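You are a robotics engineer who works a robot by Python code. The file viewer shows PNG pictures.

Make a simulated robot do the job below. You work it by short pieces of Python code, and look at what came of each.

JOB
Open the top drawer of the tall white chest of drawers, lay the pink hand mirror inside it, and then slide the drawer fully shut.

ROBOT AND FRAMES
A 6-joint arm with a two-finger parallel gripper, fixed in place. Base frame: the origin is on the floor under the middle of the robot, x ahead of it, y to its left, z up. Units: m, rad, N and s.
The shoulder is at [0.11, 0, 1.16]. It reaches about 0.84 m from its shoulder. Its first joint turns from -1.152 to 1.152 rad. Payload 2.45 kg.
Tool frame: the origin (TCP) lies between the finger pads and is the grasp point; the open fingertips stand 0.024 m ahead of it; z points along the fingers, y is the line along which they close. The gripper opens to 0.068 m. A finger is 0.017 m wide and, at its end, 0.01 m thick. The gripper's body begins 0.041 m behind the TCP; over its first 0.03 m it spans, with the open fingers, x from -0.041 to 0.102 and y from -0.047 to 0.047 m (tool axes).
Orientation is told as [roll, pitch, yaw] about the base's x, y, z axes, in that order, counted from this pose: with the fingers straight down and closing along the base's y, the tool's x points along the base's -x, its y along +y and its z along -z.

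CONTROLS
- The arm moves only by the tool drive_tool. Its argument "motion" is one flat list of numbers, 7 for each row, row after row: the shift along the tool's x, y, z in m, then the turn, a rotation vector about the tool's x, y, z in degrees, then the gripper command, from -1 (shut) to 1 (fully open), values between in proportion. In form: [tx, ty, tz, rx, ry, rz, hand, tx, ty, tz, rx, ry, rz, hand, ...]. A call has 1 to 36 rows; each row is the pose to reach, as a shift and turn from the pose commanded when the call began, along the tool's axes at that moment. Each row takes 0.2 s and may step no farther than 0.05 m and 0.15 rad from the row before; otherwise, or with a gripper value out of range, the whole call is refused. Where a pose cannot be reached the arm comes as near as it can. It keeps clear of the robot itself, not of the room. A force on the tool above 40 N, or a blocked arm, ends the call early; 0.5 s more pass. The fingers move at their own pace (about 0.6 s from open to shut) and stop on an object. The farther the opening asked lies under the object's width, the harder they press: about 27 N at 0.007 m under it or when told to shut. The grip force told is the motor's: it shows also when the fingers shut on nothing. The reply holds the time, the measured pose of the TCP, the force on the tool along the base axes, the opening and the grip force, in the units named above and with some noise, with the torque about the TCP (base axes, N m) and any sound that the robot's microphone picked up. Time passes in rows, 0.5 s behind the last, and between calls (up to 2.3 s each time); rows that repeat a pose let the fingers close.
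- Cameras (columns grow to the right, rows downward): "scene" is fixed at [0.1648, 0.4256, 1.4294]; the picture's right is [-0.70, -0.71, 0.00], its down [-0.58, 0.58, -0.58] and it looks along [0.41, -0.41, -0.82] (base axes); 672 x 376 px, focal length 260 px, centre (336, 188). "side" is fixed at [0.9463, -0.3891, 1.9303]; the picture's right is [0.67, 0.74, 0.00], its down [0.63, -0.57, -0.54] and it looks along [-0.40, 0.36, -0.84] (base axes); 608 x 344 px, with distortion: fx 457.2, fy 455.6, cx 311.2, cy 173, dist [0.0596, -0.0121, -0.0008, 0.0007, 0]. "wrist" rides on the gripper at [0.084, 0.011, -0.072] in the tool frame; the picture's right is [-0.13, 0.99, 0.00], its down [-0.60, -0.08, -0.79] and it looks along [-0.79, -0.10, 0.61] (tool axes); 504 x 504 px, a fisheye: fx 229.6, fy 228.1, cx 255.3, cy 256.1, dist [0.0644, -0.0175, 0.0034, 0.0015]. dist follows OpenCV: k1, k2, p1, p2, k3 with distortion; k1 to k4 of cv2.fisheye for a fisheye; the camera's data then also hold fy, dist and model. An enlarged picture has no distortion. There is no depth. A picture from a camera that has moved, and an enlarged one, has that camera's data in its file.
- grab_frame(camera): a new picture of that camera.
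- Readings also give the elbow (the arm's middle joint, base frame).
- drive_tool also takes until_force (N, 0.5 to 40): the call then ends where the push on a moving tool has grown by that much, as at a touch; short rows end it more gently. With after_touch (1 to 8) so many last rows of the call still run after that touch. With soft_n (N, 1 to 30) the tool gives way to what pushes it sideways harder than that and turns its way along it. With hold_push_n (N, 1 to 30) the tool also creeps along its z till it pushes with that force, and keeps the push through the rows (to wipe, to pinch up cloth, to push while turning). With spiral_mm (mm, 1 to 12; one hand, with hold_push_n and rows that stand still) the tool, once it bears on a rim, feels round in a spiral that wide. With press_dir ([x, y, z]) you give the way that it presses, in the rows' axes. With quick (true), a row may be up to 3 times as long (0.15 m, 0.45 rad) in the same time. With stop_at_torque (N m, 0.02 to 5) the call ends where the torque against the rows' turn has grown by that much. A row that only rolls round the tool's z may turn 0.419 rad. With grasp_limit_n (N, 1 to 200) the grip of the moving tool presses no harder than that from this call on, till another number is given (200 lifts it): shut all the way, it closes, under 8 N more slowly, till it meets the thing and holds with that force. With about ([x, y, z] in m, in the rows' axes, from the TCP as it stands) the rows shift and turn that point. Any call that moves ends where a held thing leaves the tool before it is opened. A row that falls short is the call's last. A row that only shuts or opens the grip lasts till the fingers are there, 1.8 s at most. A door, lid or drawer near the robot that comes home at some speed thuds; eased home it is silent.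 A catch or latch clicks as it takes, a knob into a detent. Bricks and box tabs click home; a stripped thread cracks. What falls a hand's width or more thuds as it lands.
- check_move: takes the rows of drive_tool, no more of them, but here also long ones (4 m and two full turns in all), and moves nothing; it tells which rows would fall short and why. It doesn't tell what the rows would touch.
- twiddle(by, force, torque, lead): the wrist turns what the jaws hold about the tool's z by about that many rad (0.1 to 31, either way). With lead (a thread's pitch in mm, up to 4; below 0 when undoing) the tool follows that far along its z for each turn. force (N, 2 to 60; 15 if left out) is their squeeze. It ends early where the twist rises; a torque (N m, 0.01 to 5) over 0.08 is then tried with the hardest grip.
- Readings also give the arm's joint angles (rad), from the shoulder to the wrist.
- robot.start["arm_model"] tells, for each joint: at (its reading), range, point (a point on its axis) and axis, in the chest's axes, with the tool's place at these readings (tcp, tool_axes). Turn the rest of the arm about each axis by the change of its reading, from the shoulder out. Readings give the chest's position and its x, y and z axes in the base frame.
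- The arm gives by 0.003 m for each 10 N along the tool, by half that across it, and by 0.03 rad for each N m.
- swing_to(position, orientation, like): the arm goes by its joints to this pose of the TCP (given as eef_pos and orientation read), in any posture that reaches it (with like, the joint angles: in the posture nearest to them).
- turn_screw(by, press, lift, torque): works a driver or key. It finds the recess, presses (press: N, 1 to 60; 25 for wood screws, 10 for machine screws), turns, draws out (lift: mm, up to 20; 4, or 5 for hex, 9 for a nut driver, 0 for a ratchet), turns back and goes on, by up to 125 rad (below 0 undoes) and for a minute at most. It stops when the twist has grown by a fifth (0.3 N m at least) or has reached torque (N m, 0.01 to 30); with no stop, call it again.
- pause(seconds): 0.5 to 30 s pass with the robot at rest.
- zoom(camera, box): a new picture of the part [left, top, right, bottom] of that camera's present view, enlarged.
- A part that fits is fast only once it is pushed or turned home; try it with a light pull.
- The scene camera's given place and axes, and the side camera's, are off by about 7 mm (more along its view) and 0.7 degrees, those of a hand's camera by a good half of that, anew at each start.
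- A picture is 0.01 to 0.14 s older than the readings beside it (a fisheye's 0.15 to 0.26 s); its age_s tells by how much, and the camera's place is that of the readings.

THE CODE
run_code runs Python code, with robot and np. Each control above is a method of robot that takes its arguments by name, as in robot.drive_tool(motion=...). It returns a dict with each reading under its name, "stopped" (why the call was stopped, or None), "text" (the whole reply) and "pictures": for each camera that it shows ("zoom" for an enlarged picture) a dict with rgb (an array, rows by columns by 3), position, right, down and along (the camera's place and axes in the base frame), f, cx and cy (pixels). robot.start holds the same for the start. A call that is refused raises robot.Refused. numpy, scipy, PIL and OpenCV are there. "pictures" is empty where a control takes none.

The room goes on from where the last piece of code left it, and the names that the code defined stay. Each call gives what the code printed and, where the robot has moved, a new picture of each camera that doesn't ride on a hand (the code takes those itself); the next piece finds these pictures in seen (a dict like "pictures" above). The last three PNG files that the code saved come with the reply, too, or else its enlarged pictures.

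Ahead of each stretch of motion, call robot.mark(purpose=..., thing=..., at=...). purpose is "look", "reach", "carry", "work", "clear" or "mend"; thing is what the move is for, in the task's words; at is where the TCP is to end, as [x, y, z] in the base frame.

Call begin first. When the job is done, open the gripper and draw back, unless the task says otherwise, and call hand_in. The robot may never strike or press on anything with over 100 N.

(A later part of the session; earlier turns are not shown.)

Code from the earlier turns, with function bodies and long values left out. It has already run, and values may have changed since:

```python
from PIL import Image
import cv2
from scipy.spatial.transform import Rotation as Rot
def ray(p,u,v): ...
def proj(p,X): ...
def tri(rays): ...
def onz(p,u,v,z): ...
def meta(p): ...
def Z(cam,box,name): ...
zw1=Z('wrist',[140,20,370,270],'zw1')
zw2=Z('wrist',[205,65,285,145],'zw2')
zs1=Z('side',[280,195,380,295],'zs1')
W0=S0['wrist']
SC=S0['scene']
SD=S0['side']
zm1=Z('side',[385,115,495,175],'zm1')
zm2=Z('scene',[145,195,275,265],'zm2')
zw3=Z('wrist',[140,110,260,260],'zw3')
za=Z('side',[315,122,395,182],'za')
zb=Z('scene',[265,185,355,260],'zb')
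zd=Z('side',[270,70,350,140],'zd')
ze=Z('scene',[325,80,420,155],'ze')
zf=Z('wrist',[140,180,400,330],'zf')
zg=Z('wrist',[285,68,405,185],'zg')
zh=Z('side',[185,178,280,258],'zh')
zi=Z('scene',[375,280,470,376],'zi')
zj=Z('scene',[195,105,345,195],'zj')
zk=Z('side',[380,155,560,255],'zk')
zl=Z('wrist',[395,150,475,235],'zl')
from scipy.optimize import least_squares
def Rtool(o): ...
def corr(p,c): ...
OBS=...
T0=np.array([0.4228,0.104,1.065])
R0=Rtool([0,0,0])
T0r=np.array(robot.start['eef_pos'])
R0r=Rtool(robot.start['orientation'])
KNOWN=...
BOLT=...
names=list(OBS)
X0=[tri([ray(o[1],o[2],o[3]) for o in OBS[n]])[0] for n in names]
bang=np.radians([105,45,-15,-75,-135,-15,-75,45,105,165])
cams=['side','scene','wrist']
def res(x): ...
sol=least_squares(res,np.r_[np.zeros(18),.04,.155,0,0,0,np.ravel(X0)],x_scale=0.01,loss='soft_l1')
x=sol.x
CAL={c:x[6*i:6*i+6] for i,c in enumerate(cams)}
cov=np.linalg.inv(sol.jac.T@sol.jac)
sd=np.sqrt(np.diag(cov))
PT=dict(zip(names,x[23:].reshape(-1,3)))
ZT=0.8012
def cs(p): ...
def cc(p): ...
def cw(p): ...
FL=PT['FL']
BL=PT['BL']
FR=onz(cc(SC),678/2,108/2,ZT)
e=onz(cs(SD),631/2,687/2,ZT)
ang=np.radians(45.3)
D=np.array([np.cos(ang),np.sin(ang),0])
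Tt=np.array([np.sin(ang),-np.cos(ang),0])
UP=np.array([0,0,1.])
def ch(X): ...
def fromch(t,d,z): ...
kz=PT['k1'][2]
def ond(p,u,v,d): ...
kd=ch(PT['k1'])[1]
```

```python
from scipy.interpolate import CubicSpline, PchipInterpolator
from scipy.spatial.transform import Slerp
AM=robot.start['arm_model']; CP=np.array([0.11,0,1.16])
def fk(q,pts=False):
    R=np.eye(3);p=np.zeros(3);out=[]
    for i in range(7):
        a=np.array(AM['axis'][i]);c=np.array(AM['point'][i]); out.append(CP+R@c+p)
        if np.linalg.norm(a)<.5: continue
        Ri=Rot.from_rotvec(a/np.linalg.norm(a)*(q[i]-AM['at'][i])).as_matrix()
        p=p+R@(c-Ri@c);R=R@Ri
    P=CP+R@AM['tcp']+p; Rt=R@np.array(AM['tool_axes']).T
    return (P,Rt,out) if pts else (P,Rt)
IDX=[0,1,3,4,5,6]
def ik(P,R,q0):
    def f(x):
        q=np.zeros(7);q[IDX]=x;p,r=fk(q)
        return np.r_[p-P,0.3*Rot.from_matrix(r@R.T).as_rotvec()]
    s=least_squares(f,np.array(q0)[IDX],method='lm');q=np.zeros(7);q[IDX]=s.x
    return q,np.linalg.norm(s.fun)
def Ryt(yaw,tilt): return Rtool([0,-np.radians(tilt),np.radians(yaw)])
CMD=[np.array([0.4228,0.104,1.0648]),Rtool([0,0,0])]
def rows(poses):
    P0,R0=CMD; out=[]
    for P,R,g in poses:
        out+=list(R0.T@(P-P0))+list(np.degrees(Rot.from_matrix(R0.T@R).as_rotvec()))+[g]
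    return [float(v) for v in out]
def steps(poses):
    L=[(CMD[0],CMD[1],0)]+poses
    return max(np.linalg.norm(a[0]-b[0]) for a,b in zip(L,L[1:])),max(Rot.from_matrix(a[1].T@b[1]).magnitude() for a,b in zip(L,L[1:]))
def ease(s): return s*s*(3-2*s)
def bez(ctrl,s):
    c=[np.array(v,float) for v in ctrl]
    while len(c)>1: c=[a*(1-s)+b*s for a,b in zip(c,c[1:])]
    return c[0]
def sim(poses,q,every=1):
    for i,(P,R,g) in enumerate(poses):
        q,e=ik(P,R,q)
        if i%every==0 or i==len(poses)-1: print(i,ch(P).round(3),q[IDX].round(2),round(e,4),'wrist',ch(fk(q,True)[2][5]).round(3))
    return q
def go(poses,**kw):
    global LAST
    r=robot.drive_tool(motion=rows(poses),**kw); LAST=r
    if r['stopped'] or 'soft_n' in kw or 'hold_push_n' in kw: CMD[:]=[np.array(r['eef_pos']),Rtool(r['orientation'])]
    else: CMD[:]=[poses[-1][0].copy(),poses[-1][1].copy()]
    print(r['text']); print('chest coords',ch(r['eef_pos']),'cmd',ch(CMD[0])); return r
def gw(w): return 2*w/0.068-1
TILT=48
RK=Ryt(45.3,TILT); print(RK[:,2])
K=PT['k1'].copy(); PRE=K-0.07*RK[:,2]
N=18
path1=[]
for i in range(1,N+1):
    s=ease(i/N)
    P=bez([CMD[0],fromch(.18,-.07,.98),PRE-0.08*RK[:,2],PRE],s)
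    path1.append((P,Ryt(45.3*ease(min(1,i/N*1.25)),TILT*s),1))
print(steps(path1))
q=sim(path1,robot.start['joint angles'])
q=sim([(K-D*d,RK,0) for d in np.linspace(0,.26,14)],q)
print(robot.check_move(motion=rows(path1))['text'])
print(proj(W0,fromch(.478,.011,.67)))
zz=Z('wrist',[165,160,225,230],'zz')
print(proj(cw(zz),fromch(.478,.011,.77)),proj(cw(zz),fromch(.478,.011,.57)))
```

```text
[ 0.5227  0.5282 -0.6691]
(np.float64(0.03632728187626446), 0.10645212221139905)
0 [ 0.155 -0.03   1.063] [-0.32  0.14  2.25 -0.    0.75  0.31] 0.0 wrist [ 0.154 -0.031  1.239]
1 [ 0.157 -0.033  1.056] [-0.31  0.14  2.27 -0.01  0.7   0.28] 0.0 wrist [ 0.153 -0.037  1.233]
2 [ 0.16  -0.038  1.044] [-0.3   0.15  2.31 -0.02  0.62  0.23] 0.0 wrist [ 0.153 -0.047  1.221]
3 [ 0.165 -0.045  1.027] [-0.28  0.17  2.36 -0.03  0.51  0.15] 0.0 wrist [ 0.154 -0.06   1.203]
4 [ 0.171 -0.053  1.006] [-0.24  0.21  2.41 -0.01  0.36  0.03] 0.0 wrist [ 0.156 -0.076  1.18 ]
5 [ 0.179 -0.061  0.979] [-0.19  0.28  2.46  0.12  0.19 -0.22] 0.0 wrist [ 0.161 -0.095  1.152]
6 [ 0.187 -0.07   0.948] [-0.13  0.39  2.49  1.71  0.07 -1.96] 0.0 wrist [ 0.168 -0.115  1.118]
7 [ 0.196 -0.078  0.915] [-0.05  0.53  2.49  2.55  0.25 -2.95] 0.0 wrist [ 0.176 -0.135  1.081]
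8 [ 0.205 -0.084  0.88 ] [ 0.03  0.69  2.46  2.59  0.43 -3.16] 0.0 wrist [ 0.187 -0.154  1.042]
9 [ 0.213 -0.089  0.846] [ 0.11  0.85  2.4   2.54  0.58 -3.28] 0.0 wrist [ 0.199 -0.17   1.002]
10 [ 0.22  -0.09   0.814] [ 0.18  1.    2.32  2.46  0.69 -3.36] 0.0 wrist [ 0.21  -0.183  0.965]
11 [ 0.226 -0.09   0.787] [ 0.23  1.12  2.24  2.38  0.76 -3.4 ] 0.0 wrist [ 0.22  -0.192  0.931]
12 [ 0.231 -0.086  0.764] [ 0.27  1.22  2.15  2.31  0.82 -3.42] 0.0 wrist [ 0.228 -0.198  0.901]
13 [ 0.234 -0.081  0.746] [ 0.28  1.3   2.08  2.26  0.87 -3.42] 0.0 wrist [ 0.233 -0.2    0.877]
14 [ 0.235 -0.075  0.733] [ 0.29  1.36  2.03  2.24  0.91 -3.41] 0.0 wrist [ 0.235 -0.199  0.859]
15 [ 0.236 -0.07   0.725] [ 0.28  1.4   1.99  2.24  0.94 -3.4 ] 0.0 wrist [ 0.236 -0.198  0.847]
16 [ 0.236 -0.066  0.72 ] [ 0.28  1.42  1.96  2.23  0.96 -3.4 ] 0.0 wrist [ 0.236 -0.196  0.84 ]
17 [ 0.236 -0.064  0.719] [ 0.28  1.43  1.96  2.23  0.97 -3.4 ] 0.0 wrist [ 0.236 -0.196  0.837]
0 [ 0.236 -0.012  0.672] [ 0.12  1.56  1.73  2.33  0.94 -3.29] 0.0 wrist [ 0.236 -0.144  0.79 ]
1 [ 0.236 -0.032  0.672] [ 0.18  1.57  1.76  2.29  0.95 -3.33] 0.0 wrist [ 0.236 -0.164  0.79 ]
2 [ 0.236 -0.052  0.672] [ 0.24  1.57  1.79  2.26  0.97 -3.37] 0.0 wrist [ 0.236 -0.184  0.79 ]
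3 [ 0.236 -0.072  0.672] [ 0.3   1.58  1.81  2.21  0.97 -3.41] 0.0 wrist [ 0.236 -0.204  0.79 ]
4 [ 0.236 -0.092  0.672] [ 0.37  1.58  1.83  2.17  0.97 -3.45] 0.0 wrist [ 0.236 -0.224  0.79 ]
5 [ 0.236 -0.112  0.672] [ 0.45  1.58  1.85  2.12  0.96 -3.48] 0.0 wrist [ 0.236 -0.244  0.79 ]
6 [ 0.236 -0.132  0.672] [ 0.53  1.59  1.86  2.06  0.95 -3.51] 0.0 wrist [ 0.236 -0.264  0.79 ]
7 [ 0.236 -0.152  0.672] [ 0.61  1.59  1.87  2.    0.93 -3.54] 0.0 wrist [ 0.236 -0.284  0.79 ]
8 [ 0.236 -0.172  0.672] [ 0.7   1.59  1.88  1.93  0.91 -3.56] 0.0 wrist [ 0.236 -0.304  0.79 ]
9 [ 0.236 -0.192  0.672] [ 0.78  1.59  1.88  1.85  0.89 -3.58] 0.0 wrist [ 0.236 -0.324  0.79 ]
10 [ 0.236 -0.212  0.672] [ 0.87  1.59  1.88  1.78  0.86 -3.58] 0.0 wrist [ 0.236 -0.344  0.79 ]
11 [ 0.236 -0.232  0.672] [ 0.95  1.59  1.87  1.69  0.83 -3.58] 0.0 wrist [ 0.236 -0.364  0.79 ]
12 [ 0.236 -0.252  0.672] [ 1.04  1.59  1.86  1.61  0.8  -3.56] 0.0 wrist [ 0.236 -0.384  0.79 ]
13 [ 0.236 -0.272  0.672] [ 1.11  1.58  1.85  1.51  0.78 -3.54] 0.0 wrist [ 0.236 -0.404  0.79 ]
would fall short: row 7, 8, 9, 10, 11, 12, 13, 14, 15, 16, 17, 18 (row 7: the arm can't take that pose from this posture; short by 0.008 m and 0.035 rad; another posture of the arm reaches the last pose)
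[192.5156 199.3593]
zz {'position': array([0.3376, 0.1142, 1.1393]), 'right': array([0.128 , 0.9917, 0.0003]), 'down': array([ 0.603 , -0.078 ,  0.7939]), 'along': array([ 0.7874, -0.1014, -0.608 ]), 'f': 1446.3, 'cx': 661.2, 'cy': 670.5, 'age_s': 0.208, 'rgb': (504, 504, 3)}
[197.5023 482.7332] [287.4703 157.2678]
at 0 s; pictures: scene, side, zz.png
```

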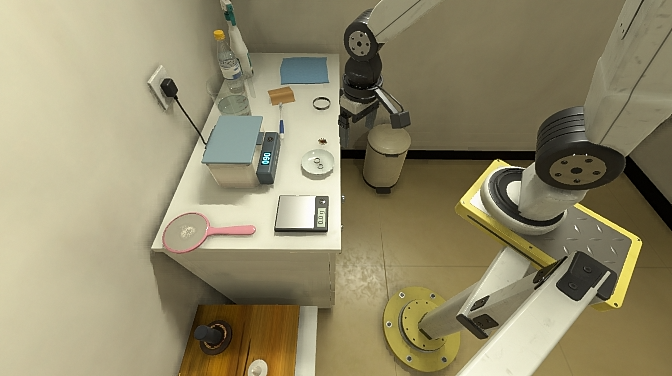

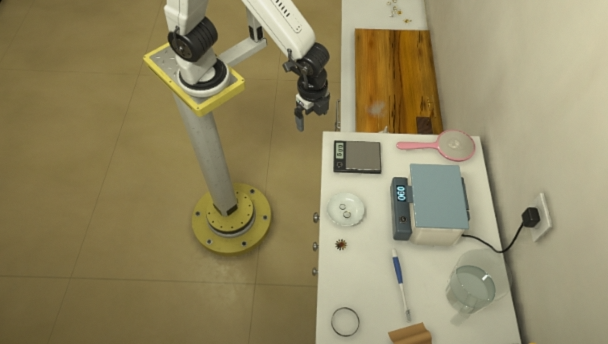

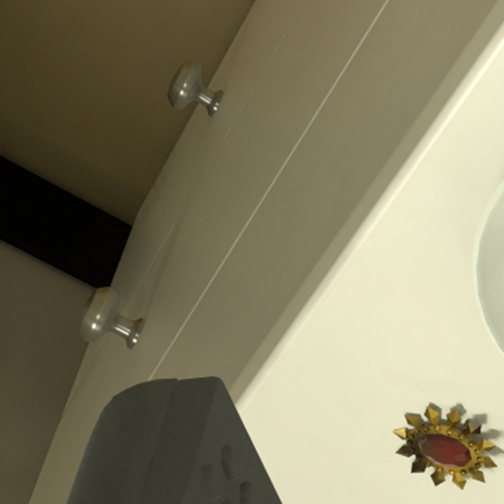

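```python
q0=np.array(robot.start['joint angles'])
qpre,e=ik(PRE,RK,[.28,1.43,0,1.96,-.91,-.97,-.26]);print(qpre,e)
def box(x0,x1,y0,y1,z0,z1,n=4): return np.array([[a,b,c] for a in np.linspace(x0,x1,n) for b in np.linspace(y0,y1,n) for c in np.linspace(z0,z1,n)])
HAND=np.vstack([box(-.0085,.0085,-.047,.047,-.041,.024),box(-.041,.102,-.047,.047,-.071,-.041),box(-.06,.11,-.05,.05,-.11,-.071),box(-.05,.05,-.05,.05,-.22,-.11)])
def dbox(Pc,lo,hi): return np.linalg.norm(np.maximum(0,np.maximum(np.array(lo)-Pc,Pc-np.array(hi))),axis=1).min()
def chs(X): return np.c_[(X-FL)@Tt,(X-FL)@D,X[:,2]]
for s in np.linspace(0,1,16):
    P,R=fk(q0+(qpre-q0)*s); H=chs(P+HAND@R.T)
    print(round(s,2),ch(P).round(3),np.degrees(Rot.from_matrix(R@np.diag([-1.,1,-1])).as_euler('xyz')).round(0),round(dbox(H,[0,0,0],[.96,.48,.802]),3))
N=18
pathj=[fk(q0+(qpre-q0)*ease(i/N))+(1,) for i in range(1,N+1)]
print(steps(pathj)); print(robot.check_move(motion=rows(pathj))['text'])
```

```text
[ 0.2764  1.4264  0.      1.9548 -0.9088 -0.9705 -0.2545] 3.630501849968401e-16
0.0 [ 0.154 -0.029  1.065] [ 0. -0.  0.] 0.239
0.07 [ 0.181 -0.021  1.041] [-1. -3.  3.] 0.214
0.13 [ 0.206 -0.016  1.017] [-3. -6.  6.] 0.188
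0.2 [ 0.228 -0.012  0.992] [-4. -9.  9.] 0.162
0.27 [ 0.248 -0.01   0.967] [ -5. -11.  13.] 0.136
0.33 [ 0.265 -0.009  0.941] [ -6. -14.  17.] 0.109
0.4 [ 0.279 -0.01   0.915] [ -6. -16.  21.] 0.083
0.47 [ 0.289 -0.013  0.888] [ -6. -18.  25.] 0.056
0.53 [ 0.295 -0.016  0.862] [ -6. -21.  29.] 0.03
0.6 [ 0.297 -0.021  0.836] [ -6. -24.  32.] 0.007
0.67 [ 0.296 -0.026  0.812] [ -5. -27.  36.] 0.0
0.73 [ 0.29  -0.033  0.788] [ -5. -30.  39.] 0.006
0.8 [ 0.281 -0.04   0.767] [ -4. -34.  41.] 0.015
0.87 [ 0.269 -0.047  0.748] [ -3. -38.  43.] 0.023
0.93 [ 0.254 -0.056  0.732] [ -1. -43.  45.] 0.032
1.0 [ 0.236 -0.064  0.719] [  0. -48.  45.] 0.04
(np.float64(0.03575417673108476), 0.10093565804693336)
every row is in reach
at 0 s; pictures: scene, side
```

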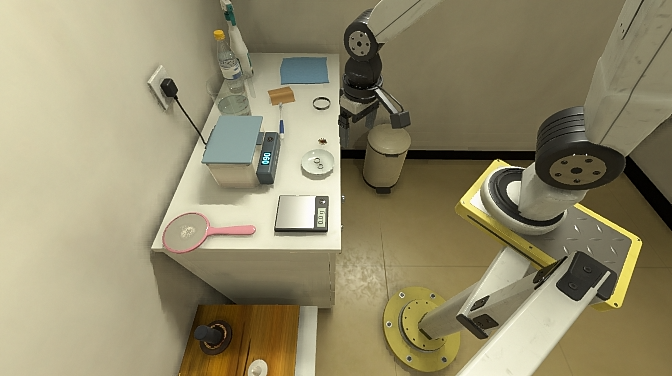

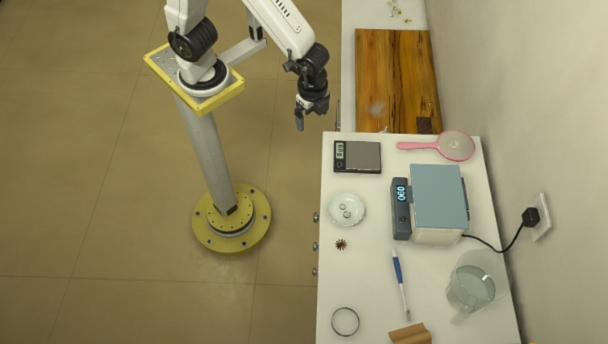

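```python
def jp(s): 
    b=4*s*(1-s)
    return q0+(qpre-q0)*s+b*np.array([0.05+0.06*s,-0.01,0,0.2+0.06*s,0,-0.2,0])
N=18
pathj=[fk(jp(ease(i/N)))+(1,) for i in range(1,N+1)]
for i,(P,R,g) in enumerate(pathj):
    H=chs(P+HAND@R.T)
    print(i,ch(P).round(3),np.degrees(Rot.from_matrix(R@np.diag([-1.,1,-1])).as_euler('xyz')).round(0),round(dbox(H,[0,0,0],[.96,.48,.802]),3),jp(ease((i+1)/N))[IDX].round(2))
print(steps(pathj)); c=robot.check_move(motion=rows(pathj)); print(c)
```

```text
0 [ 0.158 -0.03   1.06 ] [-0. -1.  0.] 0.234 [-0.31  0.15  2.25 -0.01  0.74  0.31]
1 [ 0.167 -0.031  1.047] [-1. -2.  1.] 0.22 [-0.29  0.18  2.26 -0.03  0.68  0.3 ]
2 [ 0.181 -0.035  1.027] [-1. -4.  2.] 0.199 [-0.26  0.23  2.28 -0.07  0.58  0.28]
3 [ 0.196 -0.041  1.001] [-2. -6.  4.] 0.174 [-0.22  0.29  2.3  -0.11  0.46  0.25]
4 [ 0.212 -0.049  0.973] [-3. -8.  7.] 0.146 [-0.17  0.37  2.32 -0.17  0.31  0.21]
5 [ 0.225 -0.059  0.944] [ -3. -11.  10.] 0.119 [-0.12  0.46  2.33 -0.24  0.16  0.17]
6 [ 0.235 -0.068  0.914] [ -3. -13.  14.] 0.095 [-0.06  0.56  2.34 -0.31  0.    0.13]
7 [ 0.241 -0.076  0.886] [ -2. -16.  18.] 0.074 [ 0.    0.66  2.34 -0.38 -0.15  0.08]
8 [ 0.244 -0.081  0.859] [ -0. -20.  21.] 0.06 [ 0.06  0.77  2.33 -0.45 -0.3   0.03]
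9 [ 0.245 -0.084  0.834] [  1. -23.  25.] 0.053 [ 0.11  0.88  2.3  -0.53 -0.44 -0.02]
10 [ 0.244 -0.085  0.81 ] [  2. -27.  28.] 0.053 [ 0.16  0.98  2.27 -0.6  -0.57 -0.06]
11 [ 0.242 -0.083  0.789] [  3. -32.  31.] 0.053 [ 0.19  1.08  2.22 -0.67 -0.67 -0.11]
12 [ 0.241 -0.079  0.77 ] [  3. -36.  34.] 0.051 [ 0.22  1.18  2.16 -0.74 -0.77 -0.15]
13 [ 0.239 -0.075  0.753] [  3. -40.  37.] 0.048 [ 0.25  1.26  2.1  -0.79 -0.84 -0.18]
14 [ 0.238 -0.071  0.739] [  2. -43.  40.] 0.045 [ 0.26  1.33  2.05 -0.84 -0.9  -0.21]
15 [ 0.237 -0.067  0.728] [  1. -46.  43.] 0.043 [ 0.27  1.38  2.   -0.88 -0.94 -0.23]
16 [ 0.236 -0.065  0.721] [  0. -47.  45.] 0.041 [ 0.27  1.41  1.97 -0.9  -0.96 -0.25]
17 [ 0.236 -0.064  0.719] [  0. -48.  45.] 0.04 [ 0.28  1.43  1.95 -0.91 -0.97 -0.25]
(np.float64(0.033599185413228254), 0.09866952814669097)
{'stopped': None, 'text': 'every row is in reach', 'every row is in reach': '', 'pictures': {}}
at 0 s; pictures: scene, side
```

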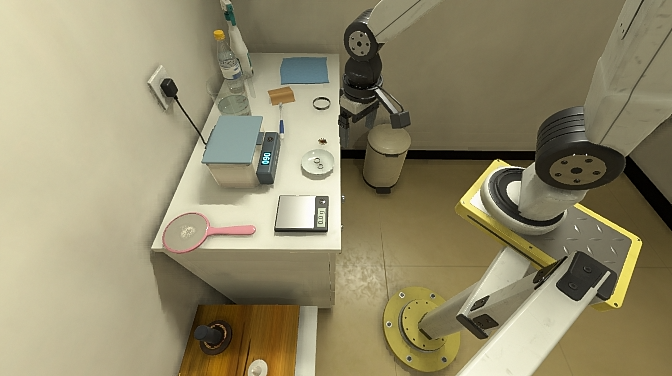

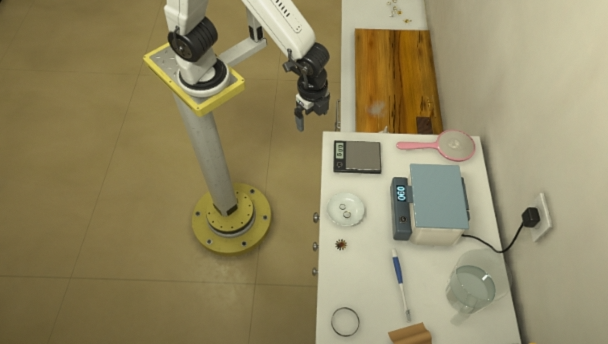

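```python
robot.mark(purpose='reach',thing='knob of the top drawer',at=[float(v) for v in PRE])
r=go(pathj)
W1=robot.grab_frame(camera='wrist')['pictures']['wrist']
Image.fromarray(W1['rgb']).resize((1008,1008),Image.LANCZOS).save('w.png')
u,v=proj(cw(W1),K);print(u,v)
z1=Z('wrist',[int(u-60),int(v-60),int(u+60),int(v+60)],'z1');print(proj(cw(z1),K))
```

```text
t: 4.0
eef_pos: [0.456, 0.0211, 0.7186]
orientation: [-0.001, -0.841, 0.791]
wrist_force: [-0.2, 0.4, 0.5]
wrist_torque: [0.0, -0.01, 0.02]
width: 0.0679
grasp_force: 0.0
joint angles: [0.278, 1.428, 0.0, 1.957, -0.906, -0.974, -0.258]
elbow: [0.4163, -0.0853, 1.1763]
joints allow a turn about the tool's z of: [3.142, -2.618]
chest position: [0.11, -0.0002, 1.1604]
chest axes: [[1.0, 0.0, 0.0], [0.0, 1.0, 0.0], [0.0, 0.0, 1.0]]
chest coords [ 0.2361 -0.0646  0.7186] cmd [ 0.2362 -0.064   0.7187]
254.89326777546353 169.11130791878003
z1 {'position': array([ 0.3708, -0.0495,  0.7051]), 'right': array([-0.6414,  0.7613,  0.0945]), 'down': array([-0.0766, -0.1862,  0.9796]), 'along': array([0.7634, 0.6211, 0.1777]), 'f': 802.8, 'cx': 257.4, 'cy': 599.4, 'age_s': 0.222, 'rgb': (504, 504, 3)}
[255.9191 280.5979]
at 4 s; pictures: scene, side, w.png, z1.png
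```

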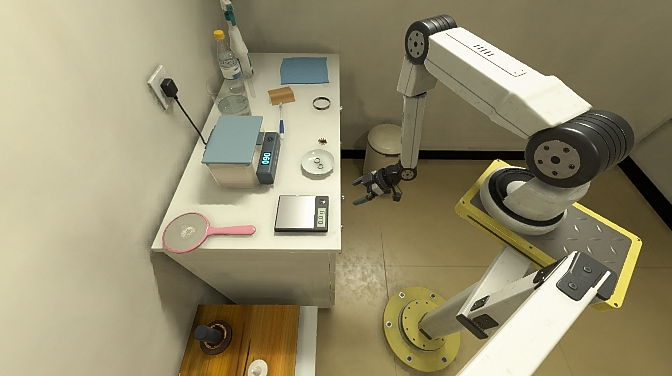

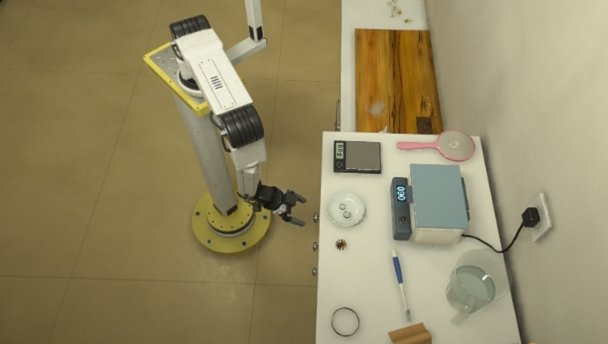

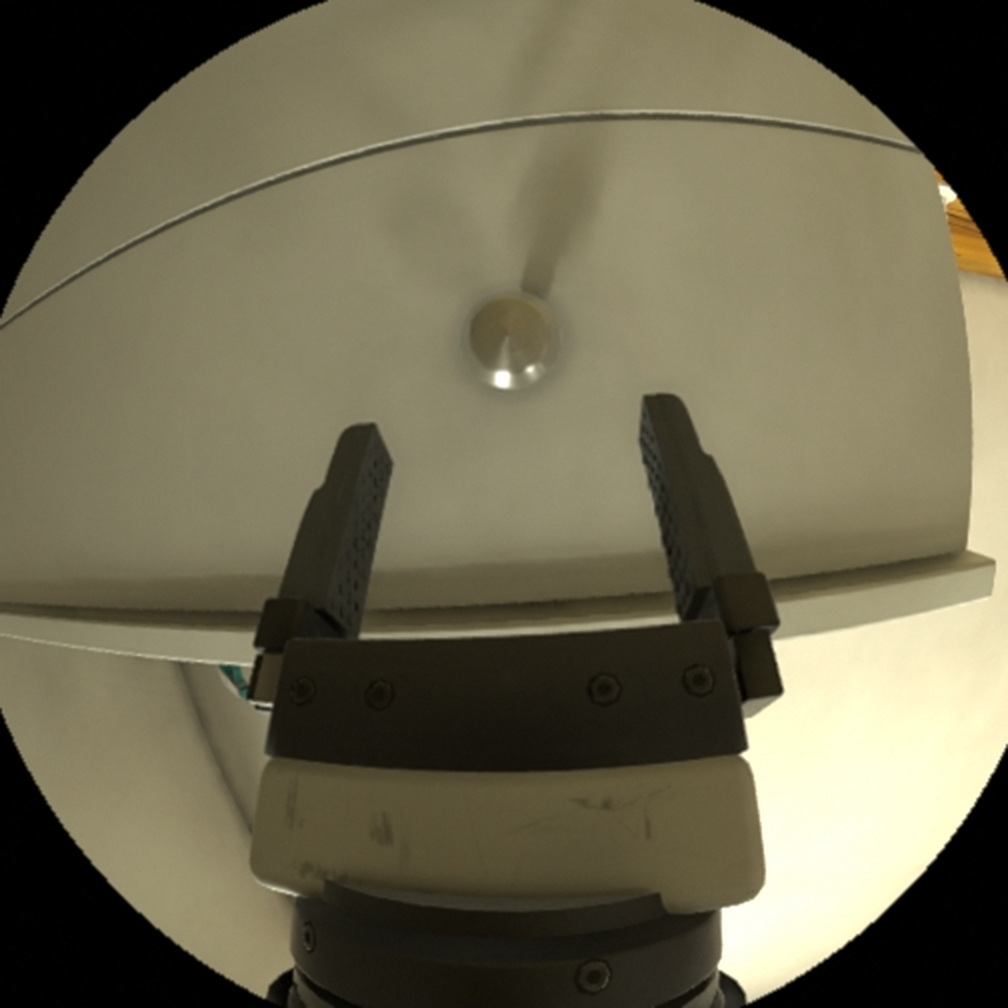

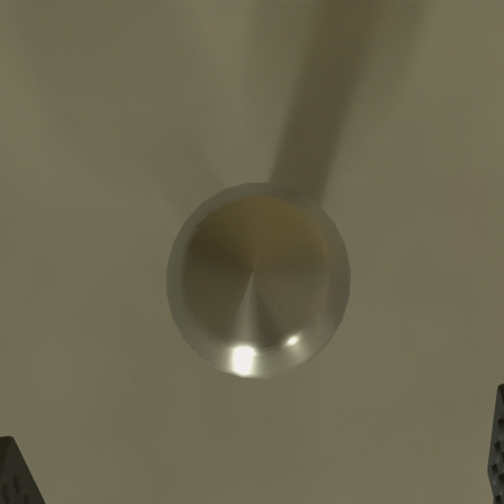

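```python
K=ond(cw(z1),258.5,281,kd); print(ch(K))
for u,v in [(600,115),(300,168),(500,606),(500,628)]: print(ch(ond(cw(W1),u/2,v/2,0.0105 if v<300 else 0)))
GK=K-0.008*RK[:,2]
robot.mark(purpose='reach',thing='knob of the top drawer',at=[float(v) for v in GK])
P0=CMD[0].copy()
poses=[(P0+(GK-P0)*ease(i/6),RK,1 if i<4 else gw(0.056)) for i in range(1,7)]+[(GK,RK,-1)]*2
r=go(poses)
W2=robot.grab_frame(camera='wrist')['pictures']['wrist']
Image.fromarray(W2['rgb']).resize((1008,1008),Image.LANCZOS).save('w.png')
z2=Z('side',[270,190,350,245],'z2')
```

```text
[ 0.2357 -0.012   0.672 ]
[0.1904 0.0105 0.5688]
[0.3255 0.0105 0.568 ]
[ 0.2508 -0.      0.772 ]
[ 0.2518 -0.      0.7817]
t: 6.3
eef_pos: [0.4893, 0.0551, 0.678]
orientation: [0.001, -0.839, 0.789]
wrist_force: [-0.5, -0.3, 0.0]
mean force: [-0.48, 0.4, 0.62]
wrist_torque: [0.01, -0.02, 0.02]
width: 0.0342
grasp_force: 27.3
joint angles: [0.134, 1.545, 0.0, 1.763, -0.82, -0.944, -0.162]
elbow: [0.4267, -0.04, 1.1386]
joints allow a turn about the tool's z of: [3.142, -2.793]
chest position: [0.11, -0.0002, 1.1604]
chest axes: [[1.0, 0.0, 0.0], [0.0, 1.0, 0.0], [0.0, 0.0, 1.0]]
chest coords [ 0.2359 -0.017   0.678 ] cmd [ 0.2357 -0.0179  0.6773]
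z2 {'position': array([ 0.9463, -0.3891,  1.9303]), 'right': array([0.6717, 0.7408, 0.    ]), 'down': array([ 0.6257, -0.5673, -0.5354]), 'along': array([-0.3967,  0.3597, -0.8446]), 'f': 2866.4, 'cx': 311.4, 'cy': -107.1, 'age_s': 0.11, 'rgb': (346, 608, 3)}
at 6 s; pictures: scene, side, w.png, z2.png
```

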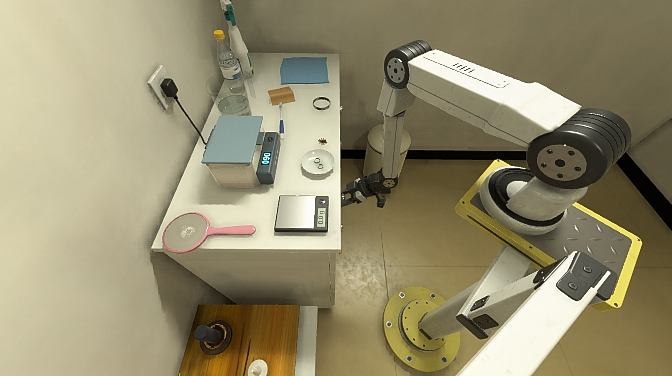

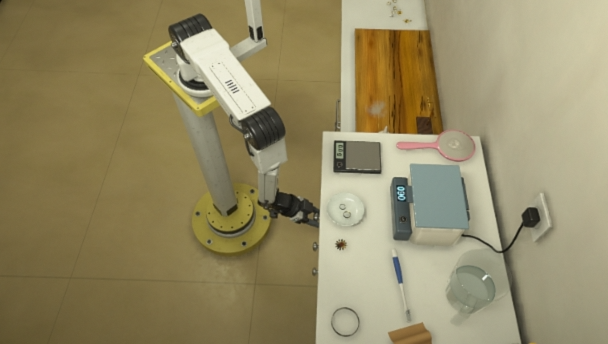

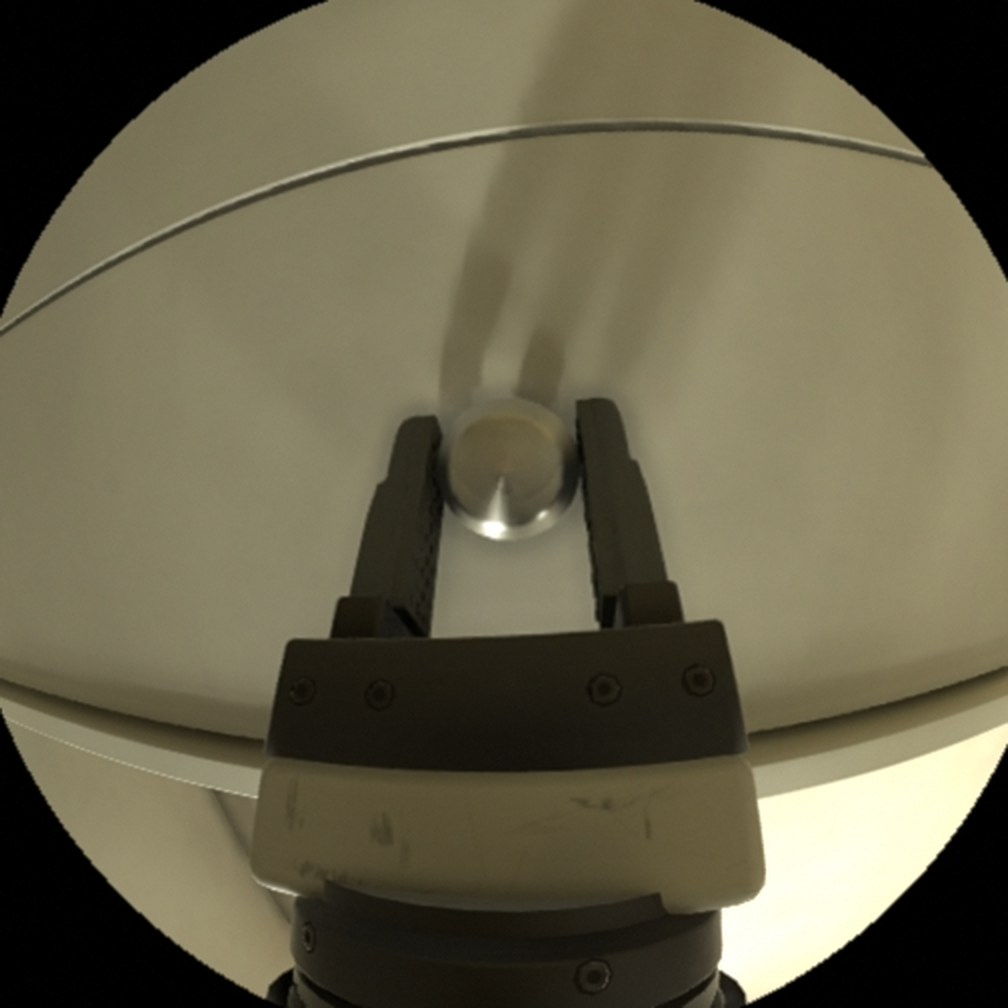

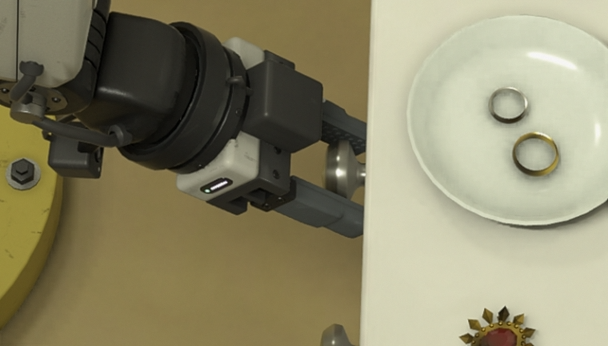

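```python
OPEN=0.225
P0=CMD[0].copy()
N=18
poses=[(P0-D*OPEN*ease(i/N),RK,-1) for i in range(1,N+1)]
print(robot.check_move(motion=rows(poses))['text'])
robot.mark(purpose='work',thing='top drawer',at=[float(v) for v in poses[-1][0]])
r=go(poses,soft_n=10)
W3=robot.grab_frame(camera='wrist')['pictures']['wrist']
Image.fromarray(W3['rgb']).resize((1008,1008),Image.LANCZOS).save('w.png')
```

```text
every row is in reach
t: 10.2
eef_pos: [0.3312, -0.1041, 0.6784]
orientation: [0.007, -0.842, 0.788]
wrist_force: [0.5, 5.5, 1.0]
wrist_torque: [0.09, 0.01, 0.14]
width: 0.0342
grasp_force: 27.1
joint angles: [0.995, 1.573, 0.0, 1.888, -1.496, -0.817, -0.429]
elbow: [0.2809, -0.2673, 1.1304]
joints allow a turn about the tool's z of: [3.316, -2.443]
chest position: [0.11, -0.0001, 1.1604]
chest axes: [[1.0, 0.0, 0.0], [0.0, 1.0, -0.0001], [0.0, 0.0001, 1.0]]
chest coords [ 0.2355 -0.2414  0.6784] cmd [ 0.2355 -0.2414  0.6784]
at 10 s; pictures: scene, side, w.png
```

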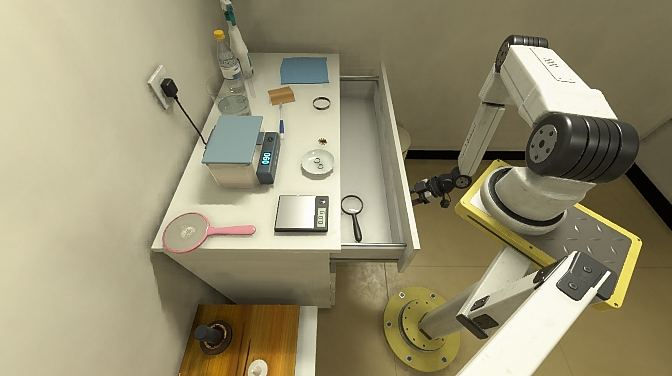

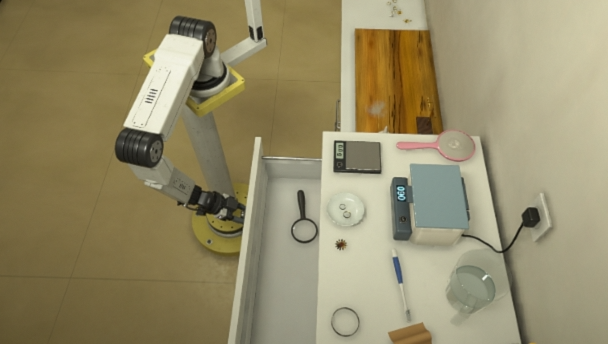

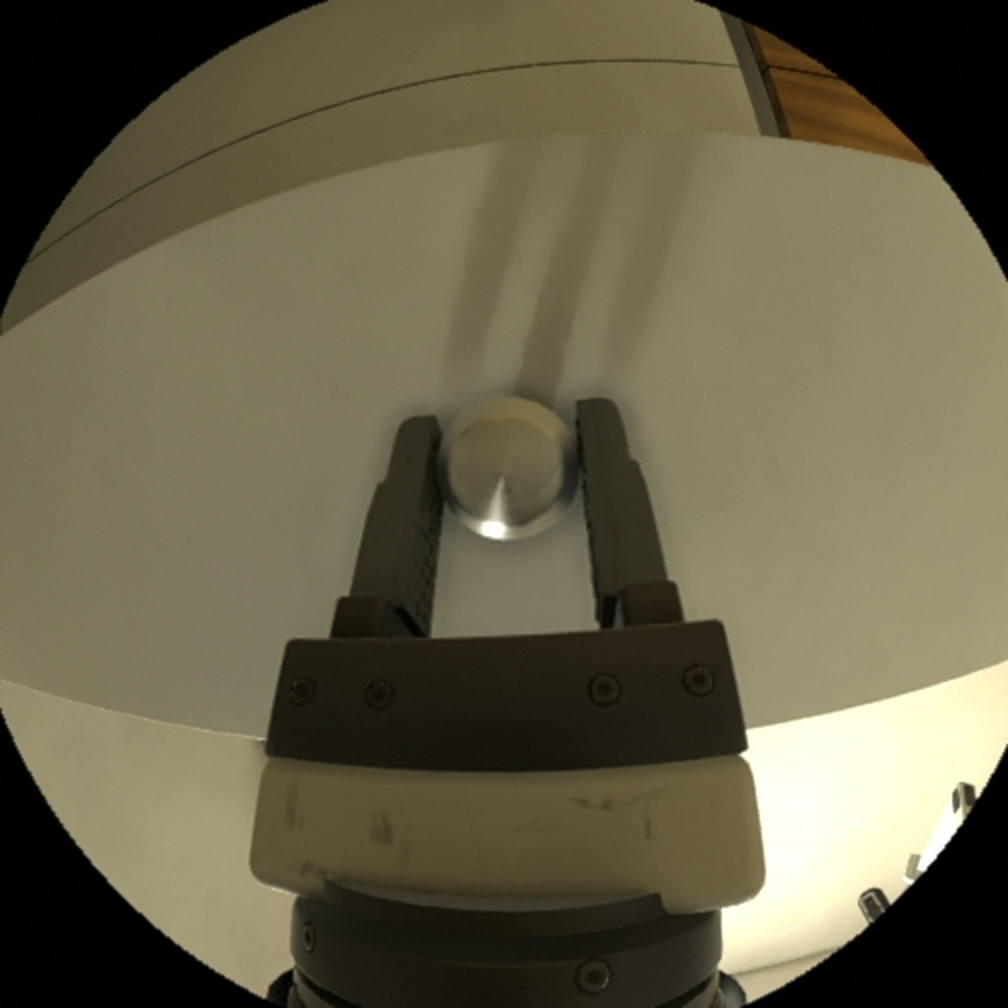

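```python
z3=Z('side',[220,125,330,255],'z3')
z4=Z('scene',[325,180,430,280],'z4')
z5=Z('scene',[320,55,420,190],'z5')
```

```text
z3 {'position': array([ 0.9463, -0.3891,  1.9303]), 'right': array([0.6717, 0.7408, 0.    ]), 'down': array([ 0.6257, -0.5673, -0.5354]), 'along': array([-0.3967,  0.3597, -0.8446]), 'f': 1212.9, 'cx': 399.7, 'cy': 127.7, 'age_s': 0.124, 'rgb': (346, 608, 3)}
z4 {'position': array([0.1647, 0.4257, 1.4293]), 'right': array([-0.7048, -0.7094,  0.0001]), 'down': array([-0.5789,  0.575 , -0.5781]), 'along': array([ 0.4101, -0.4075, -0.816 ]), 'f': 976.6, 'cx': 180.0, 'cy': 30.1, 'age_s': 0.116, 'rgb': (376, 672, 3)}
z5 {'position': array([0.1647, 0.4257, 1.4293]), 'right': array([-0.7048, -0.7094,  0.0001]), 'down': array([-0.5789,  0.575 , -0.5781]), 'along': array([ 0.4101, -0.4075, -0.816 ]), 'f': 723.4, 'cx': 241.3, 'cy': 370.4, 'age_s': 0.116, 'rgb': (376, 672, 3)}
at 10 s; pictures: z3.png, z4.png, z5.png
```

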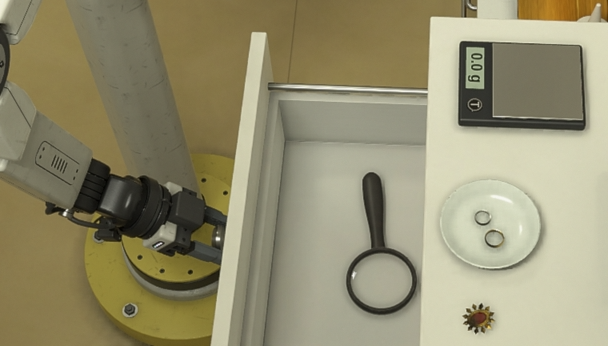

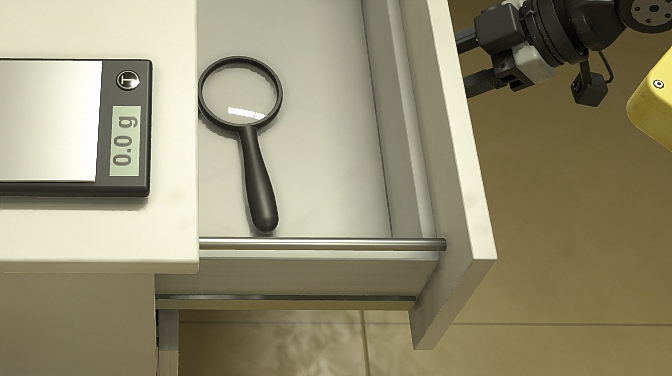

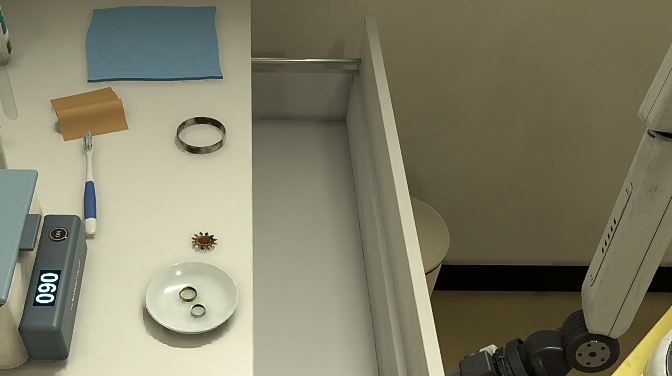

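```python
X,e=tri([ray(cs(z3),381.5,279),ray(cc(z4),240.5,92)]);print('lens',ch(X),e)
X,e=tri([ray(cs(z3),372,181),ray(cc(z4),265,220)]);print('handle end',ch(X),e)
X,e=tri([ray(cs(z3),251,32),ray(cc(z4),497,259)]);print('front top outer',ch(X),e)
X,e=tri([ray(cs(z3),267,32),ray(cc(z4),474,259)]);print('front top inner',ch(X),e)
for z in [.58,.59,.60,.61]:
    print(z,ch(onz(cs(z3),285,141,z)),ch(onz(cs(z3),265,340,z)),ch(onz(cc(z4),390,230,z)),ch(onz(cc(z5),346,121,z)))
print(ch(onz(cs(z3),381,312,.605)))
```

```text
lens [ 0.2496 -0.0474  0.6117] [0.0008, 0.0008]
handle end [ 0.115  -0.0653  0.6104] [0.0003, 0.0003]
front top outer [ 0.0118 -0.2117  0.7741] [0.0005, 0.0005]
front top inner [ 0.0113 -0.1938  0.7752] [0.0007, 0.0007]
0.58 [ 0.0423 -0.1832  0.58  ] [ 0.32   -0.1817  0.58  ] [ 0.1192 -0.1847  0.58  ] [ 0.9308 -0.1885  0.58  ]
0.59 [ 0.0485 -0.1819  0.59  ] [ 0.3241 -0.1804  0.59  ] [ 0.1148 -0.1823  0.59  ] [ 0.9168 -0.1861  0.59  ]
0.6 [ 0.0546 -0.1806  0.6   ] [ 0.3281 -0.1791  0.6   ] [ 0.1104 -0.1799  0.6   ] [ 0.9028 -0.1837  0.6   ]
0.61 [ 0.0607 -0.1793  0.61  ] [ 0.3322 -0.1778  0.61  ] [ 0.106  -0.1775  0.61  ] [ 0.8888 -0.1812  0.61  ]
[ 0.2892 -0.0453  0.605 ]
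at 10 s; pictures: none, as the robot has not moved
```

```python
def pinkmask(p):
    a=p['rgb'].astype(float); m=((a[...,0]-a[...,1])>35)&((a[...,2]-a[...,1])>-18)&(a[...,0]>120)
    m=cv2.morphologyEx(m.astype(np.uint8),cv2.MORPH_CLOSE,np.ones((15,15),np.uint8))
    cn,_=cv2.findContours(m,cv2.RETR_EXTERNAL,cv2.CHAIN_APPROX_NONE); return max(cn,key=cv2.contourArea)[:,0,:]
for nm,p in [('side',cs(zm1)),('scene',cc(zm2))]:
    c=pinkmask(p); Q=np.array([ch(onz(p,u,v,ZT+0.007)) for u,v in c])
    print(nm,Q[:,1].min(),Q[:,1].max())
    for d in [.235,.25,.27,.29,.30,.31,.32,.33,.34,.40]:
        s=Q[np.abs(Q[:,1]-d)<.001,0]; print(d,round((s.min()+s.max())/2,4),round(s.max()-s.min(),4))
for u,v in [(290,112),(488,160),(402,222)]: print(onz(cs(SD),u/2,v/2,1.04))
for u,v in [(996,319),(912,410),(1283,480),(1235,618)]: print(onz(cc(SC),u/2,v/2,1.04))
for tilt in [10,12,15,18,20,25]:
    R=Ryt(48,tilt); P=fromch(.0445,.322,ZT+.007)-0.019*R[:,2]
    q,e=ik(P,R,[-.73,1.2,0,.9,0,.8,0]);
    R=Ryt(-44.7,tilt); P=fromch(.47,-.09,.6+.007)-0.019*R[:,2]
    q2,e2=ik(P,R,[.3,1.6,0,.9,0,.4,0.4]);print(tilt,q[IDX].round(2),round(e,4),q2[IDX].round(2),round(e2,4))
```

```text
side 0.22301335055172727 0.45825311766309573
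0.235 0.0488 0.0273
0.25 0.0482 0.0273
0.27 0.0473 0.026
0.29 0.0464 0.0234
0.3 0.0459 0.022
0.31 0.0455 0.0207
0.32 0.0451 0.0194
0.33 0.0449 0.0213
0.34 0.0444 0.0266
0.4 0.0411 0.1185
scene 0.22344402777006458 0.46028531558567337
0.235 0.0483 0.0267
0.25 0.0483 0.0267
0.27 0.0473 0.025
0.29 0.0467 0.0228
0.3 0.0463 0.0211
0.31 0.0457 0.0199
0.32 0.0454 0.0183
0.33 0.0448 0.0205
0.34 0.044 0.0254
0.4 0.0426 0.1165
[-0.0465 -0.0807  1.04  ]
[0.2002 0.0643 1.04  ]
[ 0.2121 -0.081   1.04  ]
[ 0.1815 -0.0512  1.04  ]
[0.1848 0.1047 1.04  ]
[-0.0614 -0.0518  1.04  ]
[-0.0613  0.0951  1.04  ]
10 [-0.72  1.42  0.78  0.03  0.77 -0.13] 0.0 [ 0.28  1.69  0.99 -0.27  0.32  0.74] 0.0
12 [-0.72  1.39  0.84  0.04  0.7  -0.14] 0.0 [ 0.28  1.68  1.02 -0.38  0.27  0.86] 0.0
15 [-0.72  1.36  0.91  0.05  0.61 -0.16] 0.0 [ 0.27  1.67  1.06 -0.62  0.22  1.11] 0.0
18 [-0.72  1.33  0.98  0.07  0.51 -0.18] 0.0 [ 0.26  1.67  1.09 -0.97  0.19  1.47] 0.0
20 [-0.72  1.32  1.03  0.09  0.45 -0.2 ] 0.0 [ 0.25  1.66  1.11 -1.25  0.18  1.75] 0.0
25 [-0.71  1.29  1.12  0.17  0.31 -0.28] 0.0 [ 0.23  1.67  1.16  1.31 -0.23 -0.8 ] 0.0
at 10 s; pictures: none, as the robot has not moved
```

```python
from math import comb
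MT=10
RM=Ryt(47.7,MT); MN=fromch(.0452,.321,ZT+.006)
GM=MN-0.0205*RM[:,2]; print('grasp',GM,'lowest tip',(GM+RM@[.0085,0,.024])[2],(GM+RM@[-.0085,0,.024])[2])
PREM=GM-0.06*RM[:,2]
qm,e=ik(PREM,RM,[-.72,1.3,0,.8,0,.8,-.1]);print(qm,e)
def obst(op): return [([0,0,0],[.96,.48,.802]),([.04,.035,.8],[.155,.175,.822]),([.18,.17,.8],[.385,.39,.917]),([.19,.01,.8],[.31,.12,.825]),([.40,.29,.8],[.96,.48,1.12]),([.01,.012-op,.565],[.95,.045-op,.776]),([.01,-op,.565],[.06,0,.776]),([.9,-op,.565],[.95,0,.776]),([-1,.49,0],[2,.6,3])]
def sdbox(Pc,lo,hi):
    d=np.maximum(np.array(lo)-Pc,Pc-np.array(hi)); return np.linalg.norm(np.maximum(0,d),axis=1)+np.minimum(0,d.max(1))
HAND=np.vstack([box(-.0085,.0085,-.047,.047,-.041,.024),box(-.041,.041,-.047,.047,-.071,-.041),box(.06,.11,-.012,.034,-.105,-.055,3),box(-.06,.06,-.048,.048,-.11,-.071),box(-.045,.045,-.045,.045,-.22,-.11)])
def clear(q,op,extra=None):
    P,R,pts=fk(q,True); H=P+(HAND if extra is None else np.vstack([HAND,extra]))@R.T; Hc=chs(H)
    F=chs(np.array([pts[5]+(pts[3]-pts[5])*s for s in np.linspace(0,1,7)]))
    out=[min(sdbox(Hc,*b).min(),sdbox(F,*b).min()-.045) for b in obst(op)]
    out.append(sdbox(H,[-.07,-.09,.97],[.21,.1,1.06]).min())
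    return P,R,np.array(out)
def plan(qa,qb,op,want,extra=None,da=None,db=None,n=7,M=30,init=None):
    S=np.linspace(0,1,M); B=np.array([[comb(n,k)*s**k*(1-s)**(n-k) for k in range(n+1)] for s in S])
    lin=np.array([qa+(qb-qa)*k/n for k in range(n+1)])
    def C(x): c=lin.copy(); c[1:-1][:,IDX]+=x.reshape(n-1,6); return c
    def f(x):
        c=C(x);Q=B@c; L=[clear(q,op,extra) for q in Q]; P=np.array([l[0] for l in L]); r=[]
        r+=list(np.ravel(np.diff(c,2,axis=0))*0.06)
        r+=list(np.ravel(np.diff(P,axis=0))*1.0)+list(np.ravel(np.diff(P,2,axis=0))*4)
        r+=list(np.ravel([Rot.from_matrix(a[1].T@b[1]).as_rotvec() for a,b in zip(L,L[1:])])*0.25)
        for s,l in zip(S,L): r+=list(np.maximum(0,want(s)-l[2])*6)
        r+=list(np.maximum(0,np.abs(Q[:,0])-1.08)*3)+list(np.maximum(0,Q[:,3]-2.48)*3)
        for dd,v in [(da,P[2]-P[0]),(db,P[-1]-P[-3])]:
            if dd is not None: r+=list((v/np.linalg.norm(v)-dd)*0.15)
        return np.array(r)
    x0=np.zeros((n-1)*6) if init is None else np.tile(init,n-1)
    s=least_squares(f,x0,max_nfev=25); c=C(s.x)
    return lambda u: bez(c,u)
def show(fq,N,op,g,extra=None,tm=ease):
    ps=[]
    for i in range(1,N+1):
        q=fq(tm(i/N));P,R,c=clear(q,op,extra);ps.append((P,R,g(i/N)))
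        print(i,ch(P).round(3),np.degrees(Rot.from_matrix(R@np.diag([-1.,1,-1])).as_euler('xyz')).round(0),q[IDX].round(2),c.min().round(3),c.argmin())
    print(steps(ps)); return ps
import time;t0=time.time()
qa,e=ik(CMD[0],CMD[1],LAST['joint angles']); KOPEN=CMD[0].copy(); qknob=qa.copy()
da=-RK[:,2]+0.25*UP;da/=np.linalg.norm(da)
fq=plan(qa,qm,OPEN,lambda s:min(0.055,0.004+0.25*s),da=da,db=None,init=[0.1,-.3,.3,0,0,0]);print(time.time()-t0)
path2=show(fq,28,OPEN,lambda s:gw(.056) if s<.5 else gw(.046))
```

```text
grasp [0.5891 0.4269 0.8274] lowest tip 0.8022771633542884 0.8052291823746263
[-0.7205  1.2222  0.      0.9836  0.028   0.7626 -0.1306] 2.353800801301876e-16
16.938003063201904
1 [ 0.236 -0.243  0.681] [  1. -48.  45.] [ 1.    1.56  1.9  -1.5  -0.81 -0.42] 0.007 5
2 [ 0.236 -0.249  0.687] [  1. -47.  45.] [ 1.01  1.53  1.92 -1.51 -0.79 -0.42] 0.013 5
3 [ 0.236 -0.257  0.698] [  1. -45.  44.] [ 1.03  1.49  1.97 -1.52 -0.76 -0.42] 0.021 5
4 [ 0.237 -0.267  0.713] [  2. -43.  44.] [ 1.05  1.42  2.02 -1.53 -0.71 -0.41] 0.031 5
5 [ 0.239 -0.277  0.731] [  2. -40.  43.] [ 1.06  1.34  2.08 -1.53 -0.67 -0.4 ] 0.042 5
6 [ 0.242 -0.285  0.751] [  3. -37.  43.] [ 1.06  1.26  2.14 -1.53 -0.61 -0.38] 0.05 5
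7 [ 0.245 -0.289  0.773] [  3. -33.  43.] [ 1.04  1.16  2.21 -1.51 -0.56 -0.35] 0.055 5
8 [ 0.249 -0.287  0.796] [  2. -30.  43.] [ 0.99  1.05  2.28 -1.48 -0.5  -0.32] 0.055 5
9 [ 0.252 -0.279  0.818] [  2. -25.  44.] [ 0.91  0.95  2.34 -1.44 -0.44 -0.27] 0.054 5
10 [ 0.255 -0.263  0.84 ] [  1. -21.  45.] [ 0.8   0.84  2.39 -1.38 -0.38 -0.23] 0.055 5
11 [ 0.254 -0.239  0.86 ] [ -1. -18.  46.] [ 0.66  0.75  2.44 -1.3  -0.32 -0.17] 0.064 5
12 [ 0.25  -0.21   0.877] [ -2. -14.  48.] [ 0.5   0.66  2.47 -1.21 -0.24 -0.12] 0.065 9
13 [ 0.241 -0.177  0.892] [ -4. -11.  50.] [ 0.32  0.6   2.48 -1.11 -0.17 -0.07] 0.071 9
14 [ 0.228 -0.14   0.905] [-6. -8. 51.] [ 0.14  0.54  2.48 -1.   -0.08 -0.02] 0.074 9
15 [ 0.211 -0.103  0.915] [-8. -6. 52.] [-0.04  0.51  2.45 -0.89  0.    0.03] 0.089 9
16 [ 0.19  -0.064  0.923] [-9. -5. 53.] [-0.21  0.51  2.4  -0.77  0.1   0.06] 0.098 3
17 [ 0.167 -0.025  0.928] [-10.  -4.  53.] [-0.35  0.52  2.32 -0.66  0.19  0.08] 0.086 3
18 [0.143 0.014 0.93 ] [-11.  -3.  52.] [-0.47  0.56  2.22 -0.55  0.28  0.09] 0.078 1
19 [0.12  0.055 0.93 ] [-11.  -2.  51.] [-0.57  0.61  2.09 -0.45  0.37  0.09] 0.075 1
20 [0.1   0.096 0.927] [-10.  -2.  50.] [-0.63  0.69  1.95 -0.36  0.46  0.08] 0.068 2
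21 [0.082 0.137 0.921] [-9. -2. 49.] [-0.68  0.77  1.79 -0.28  0.53  0.05] 0.052 2
22 [0.069 0.177 0.914] [-7. -3. 49.] [-0.7   0.86  1.62 -0.2   0.59  0.02] 0.061 2
23 [0.06  0.214 0.907] [-5. -4. 48.] [-0.72  0.95  1.46 -0.14  0.65 -0.01] 0.067 1
24 [0.054 0.246 0.9  ] [-4. -6. 48.] [-0.72  1.04  1.31 -0.08  0.69 -0.05] 0.07 0
25 [0.05  0.272 0.894] [-2. -7. 48.] [-0.72  1.11  1.18 -0.03  0.72 -0.08] 0.065 0
26 [0.048 0.291 0.89 ] [-1. -9. 48.] [-0.72  1.17  1.07 -0.    0.74 -0.11] 0.062 0
27 [0.046 0.303 0.887] [ -0. -10.  48.] [-0.72  1.21  1.01  0.02  0.76 -0.12] 0.06 0
28 [0.046 0.307 0.886] [ -0. -10.  48.] [-0.72  1.22  0.98  0.03  0.76 -0.13] 0.059 0
(np.float64(0.0466486439467293), 0.0736538934431951)
at 10 s; pictures: none, as the robot has not moved
```

```python
poses=[(CMD[0].copy(),CMD[1].copy(),gw(.054))]+[(P,R,gw(.054) if i<14 else gw(.046)) for i,(P,R,g) in enumerate(path2)]
c=robot.check_move(motion=rows(poses))['text'];print(c)
if c.startswith('every row'):
    robot.mark(purpose='reach',thing='pink hand mirror',at=[float(v) for v in PREM])
    r=go(poses)
    W4=robot.grab_frame(camera='wrist')['pictures']['wrist']
    Image.fromarray(W4['rgb']).resize((1008,1008),Image.LANCZOS).save('w.png')
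    u,v=proj(cw(W4),MN);print(u,v)
    z6=Z('wrist',[int(u-110),int(v-110),int(u+110),int(v+110)],'z6');print(proj(cw(z6),MN))
    z7=Z('scene',[135,160,285,265],'z7')
```

```text
every row is in reach
t: 14.8
eef_pos: [0.4109, 0.0056, 0.9087]
orientation: [-0.128, -0.116, 0.901]
wrist_force: [-0.4, 0.0, 0.1]
wrist_torque: [-0.02, 0.03, 0.01]
width: 0.0464
grasp_force: 0.2
joint angles: [-0.016, 0.538, 0.0, 2.442, -0.606, -0.014, -0.271]
elbow: [0.2963, 0.0065, 1.4156]
out of reach, approached as far as the arm can: row 16 (row 16: the arm can't take that pose from this posture; short by 0.007 m and 0.017 rad)
joints allow a turn about the tool's z of: [4.887, -3.84]
chest position: [0.11, -0.0002, 1.1604]
chest axes: [[1.0, 0.0, 0.0], [0.0, 1.0, 0.0], [0.0, 0.0, 1.0]]
chest coords [ 0.215  -0.1074  0.9087] cmd [0.0458 0.307  0.8865]
338.06003765591663 314.65917375023673
z6 {'position': array([ 0.339 , -0.0544,  0.9687]), 'right': array([-0.6821,  0.7228, -0.1109]), 'down': array([0.2967, 0.4121, 0.8615]), 'along': array([ 0.6684,  0.5548, -0.4956]), 'f': 342.8, 'cx': 48.1, 'cy': 102.0, 'age_s': 0.203, 'rgb': (504, 504, 3)}
[178.6689 194.9952]
z7 {'position': array([0.1648, 0.4256, 1.4294]), 'right': array([-0.7048, -0.7094,  0.    ]), 'down': array([-0.5789,  0.5751, -0.5781]), 'along': array([ 0.4101, -0.4074, -0.816 ]), 'f': 930.1, 'cx': 787.2, 'cy': 100.3, 'age_s': 0.117, 'rgb': (376, 672, 3)}
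at 15 s; pictures: scene, side, w.png, z6.png, z7.png
```

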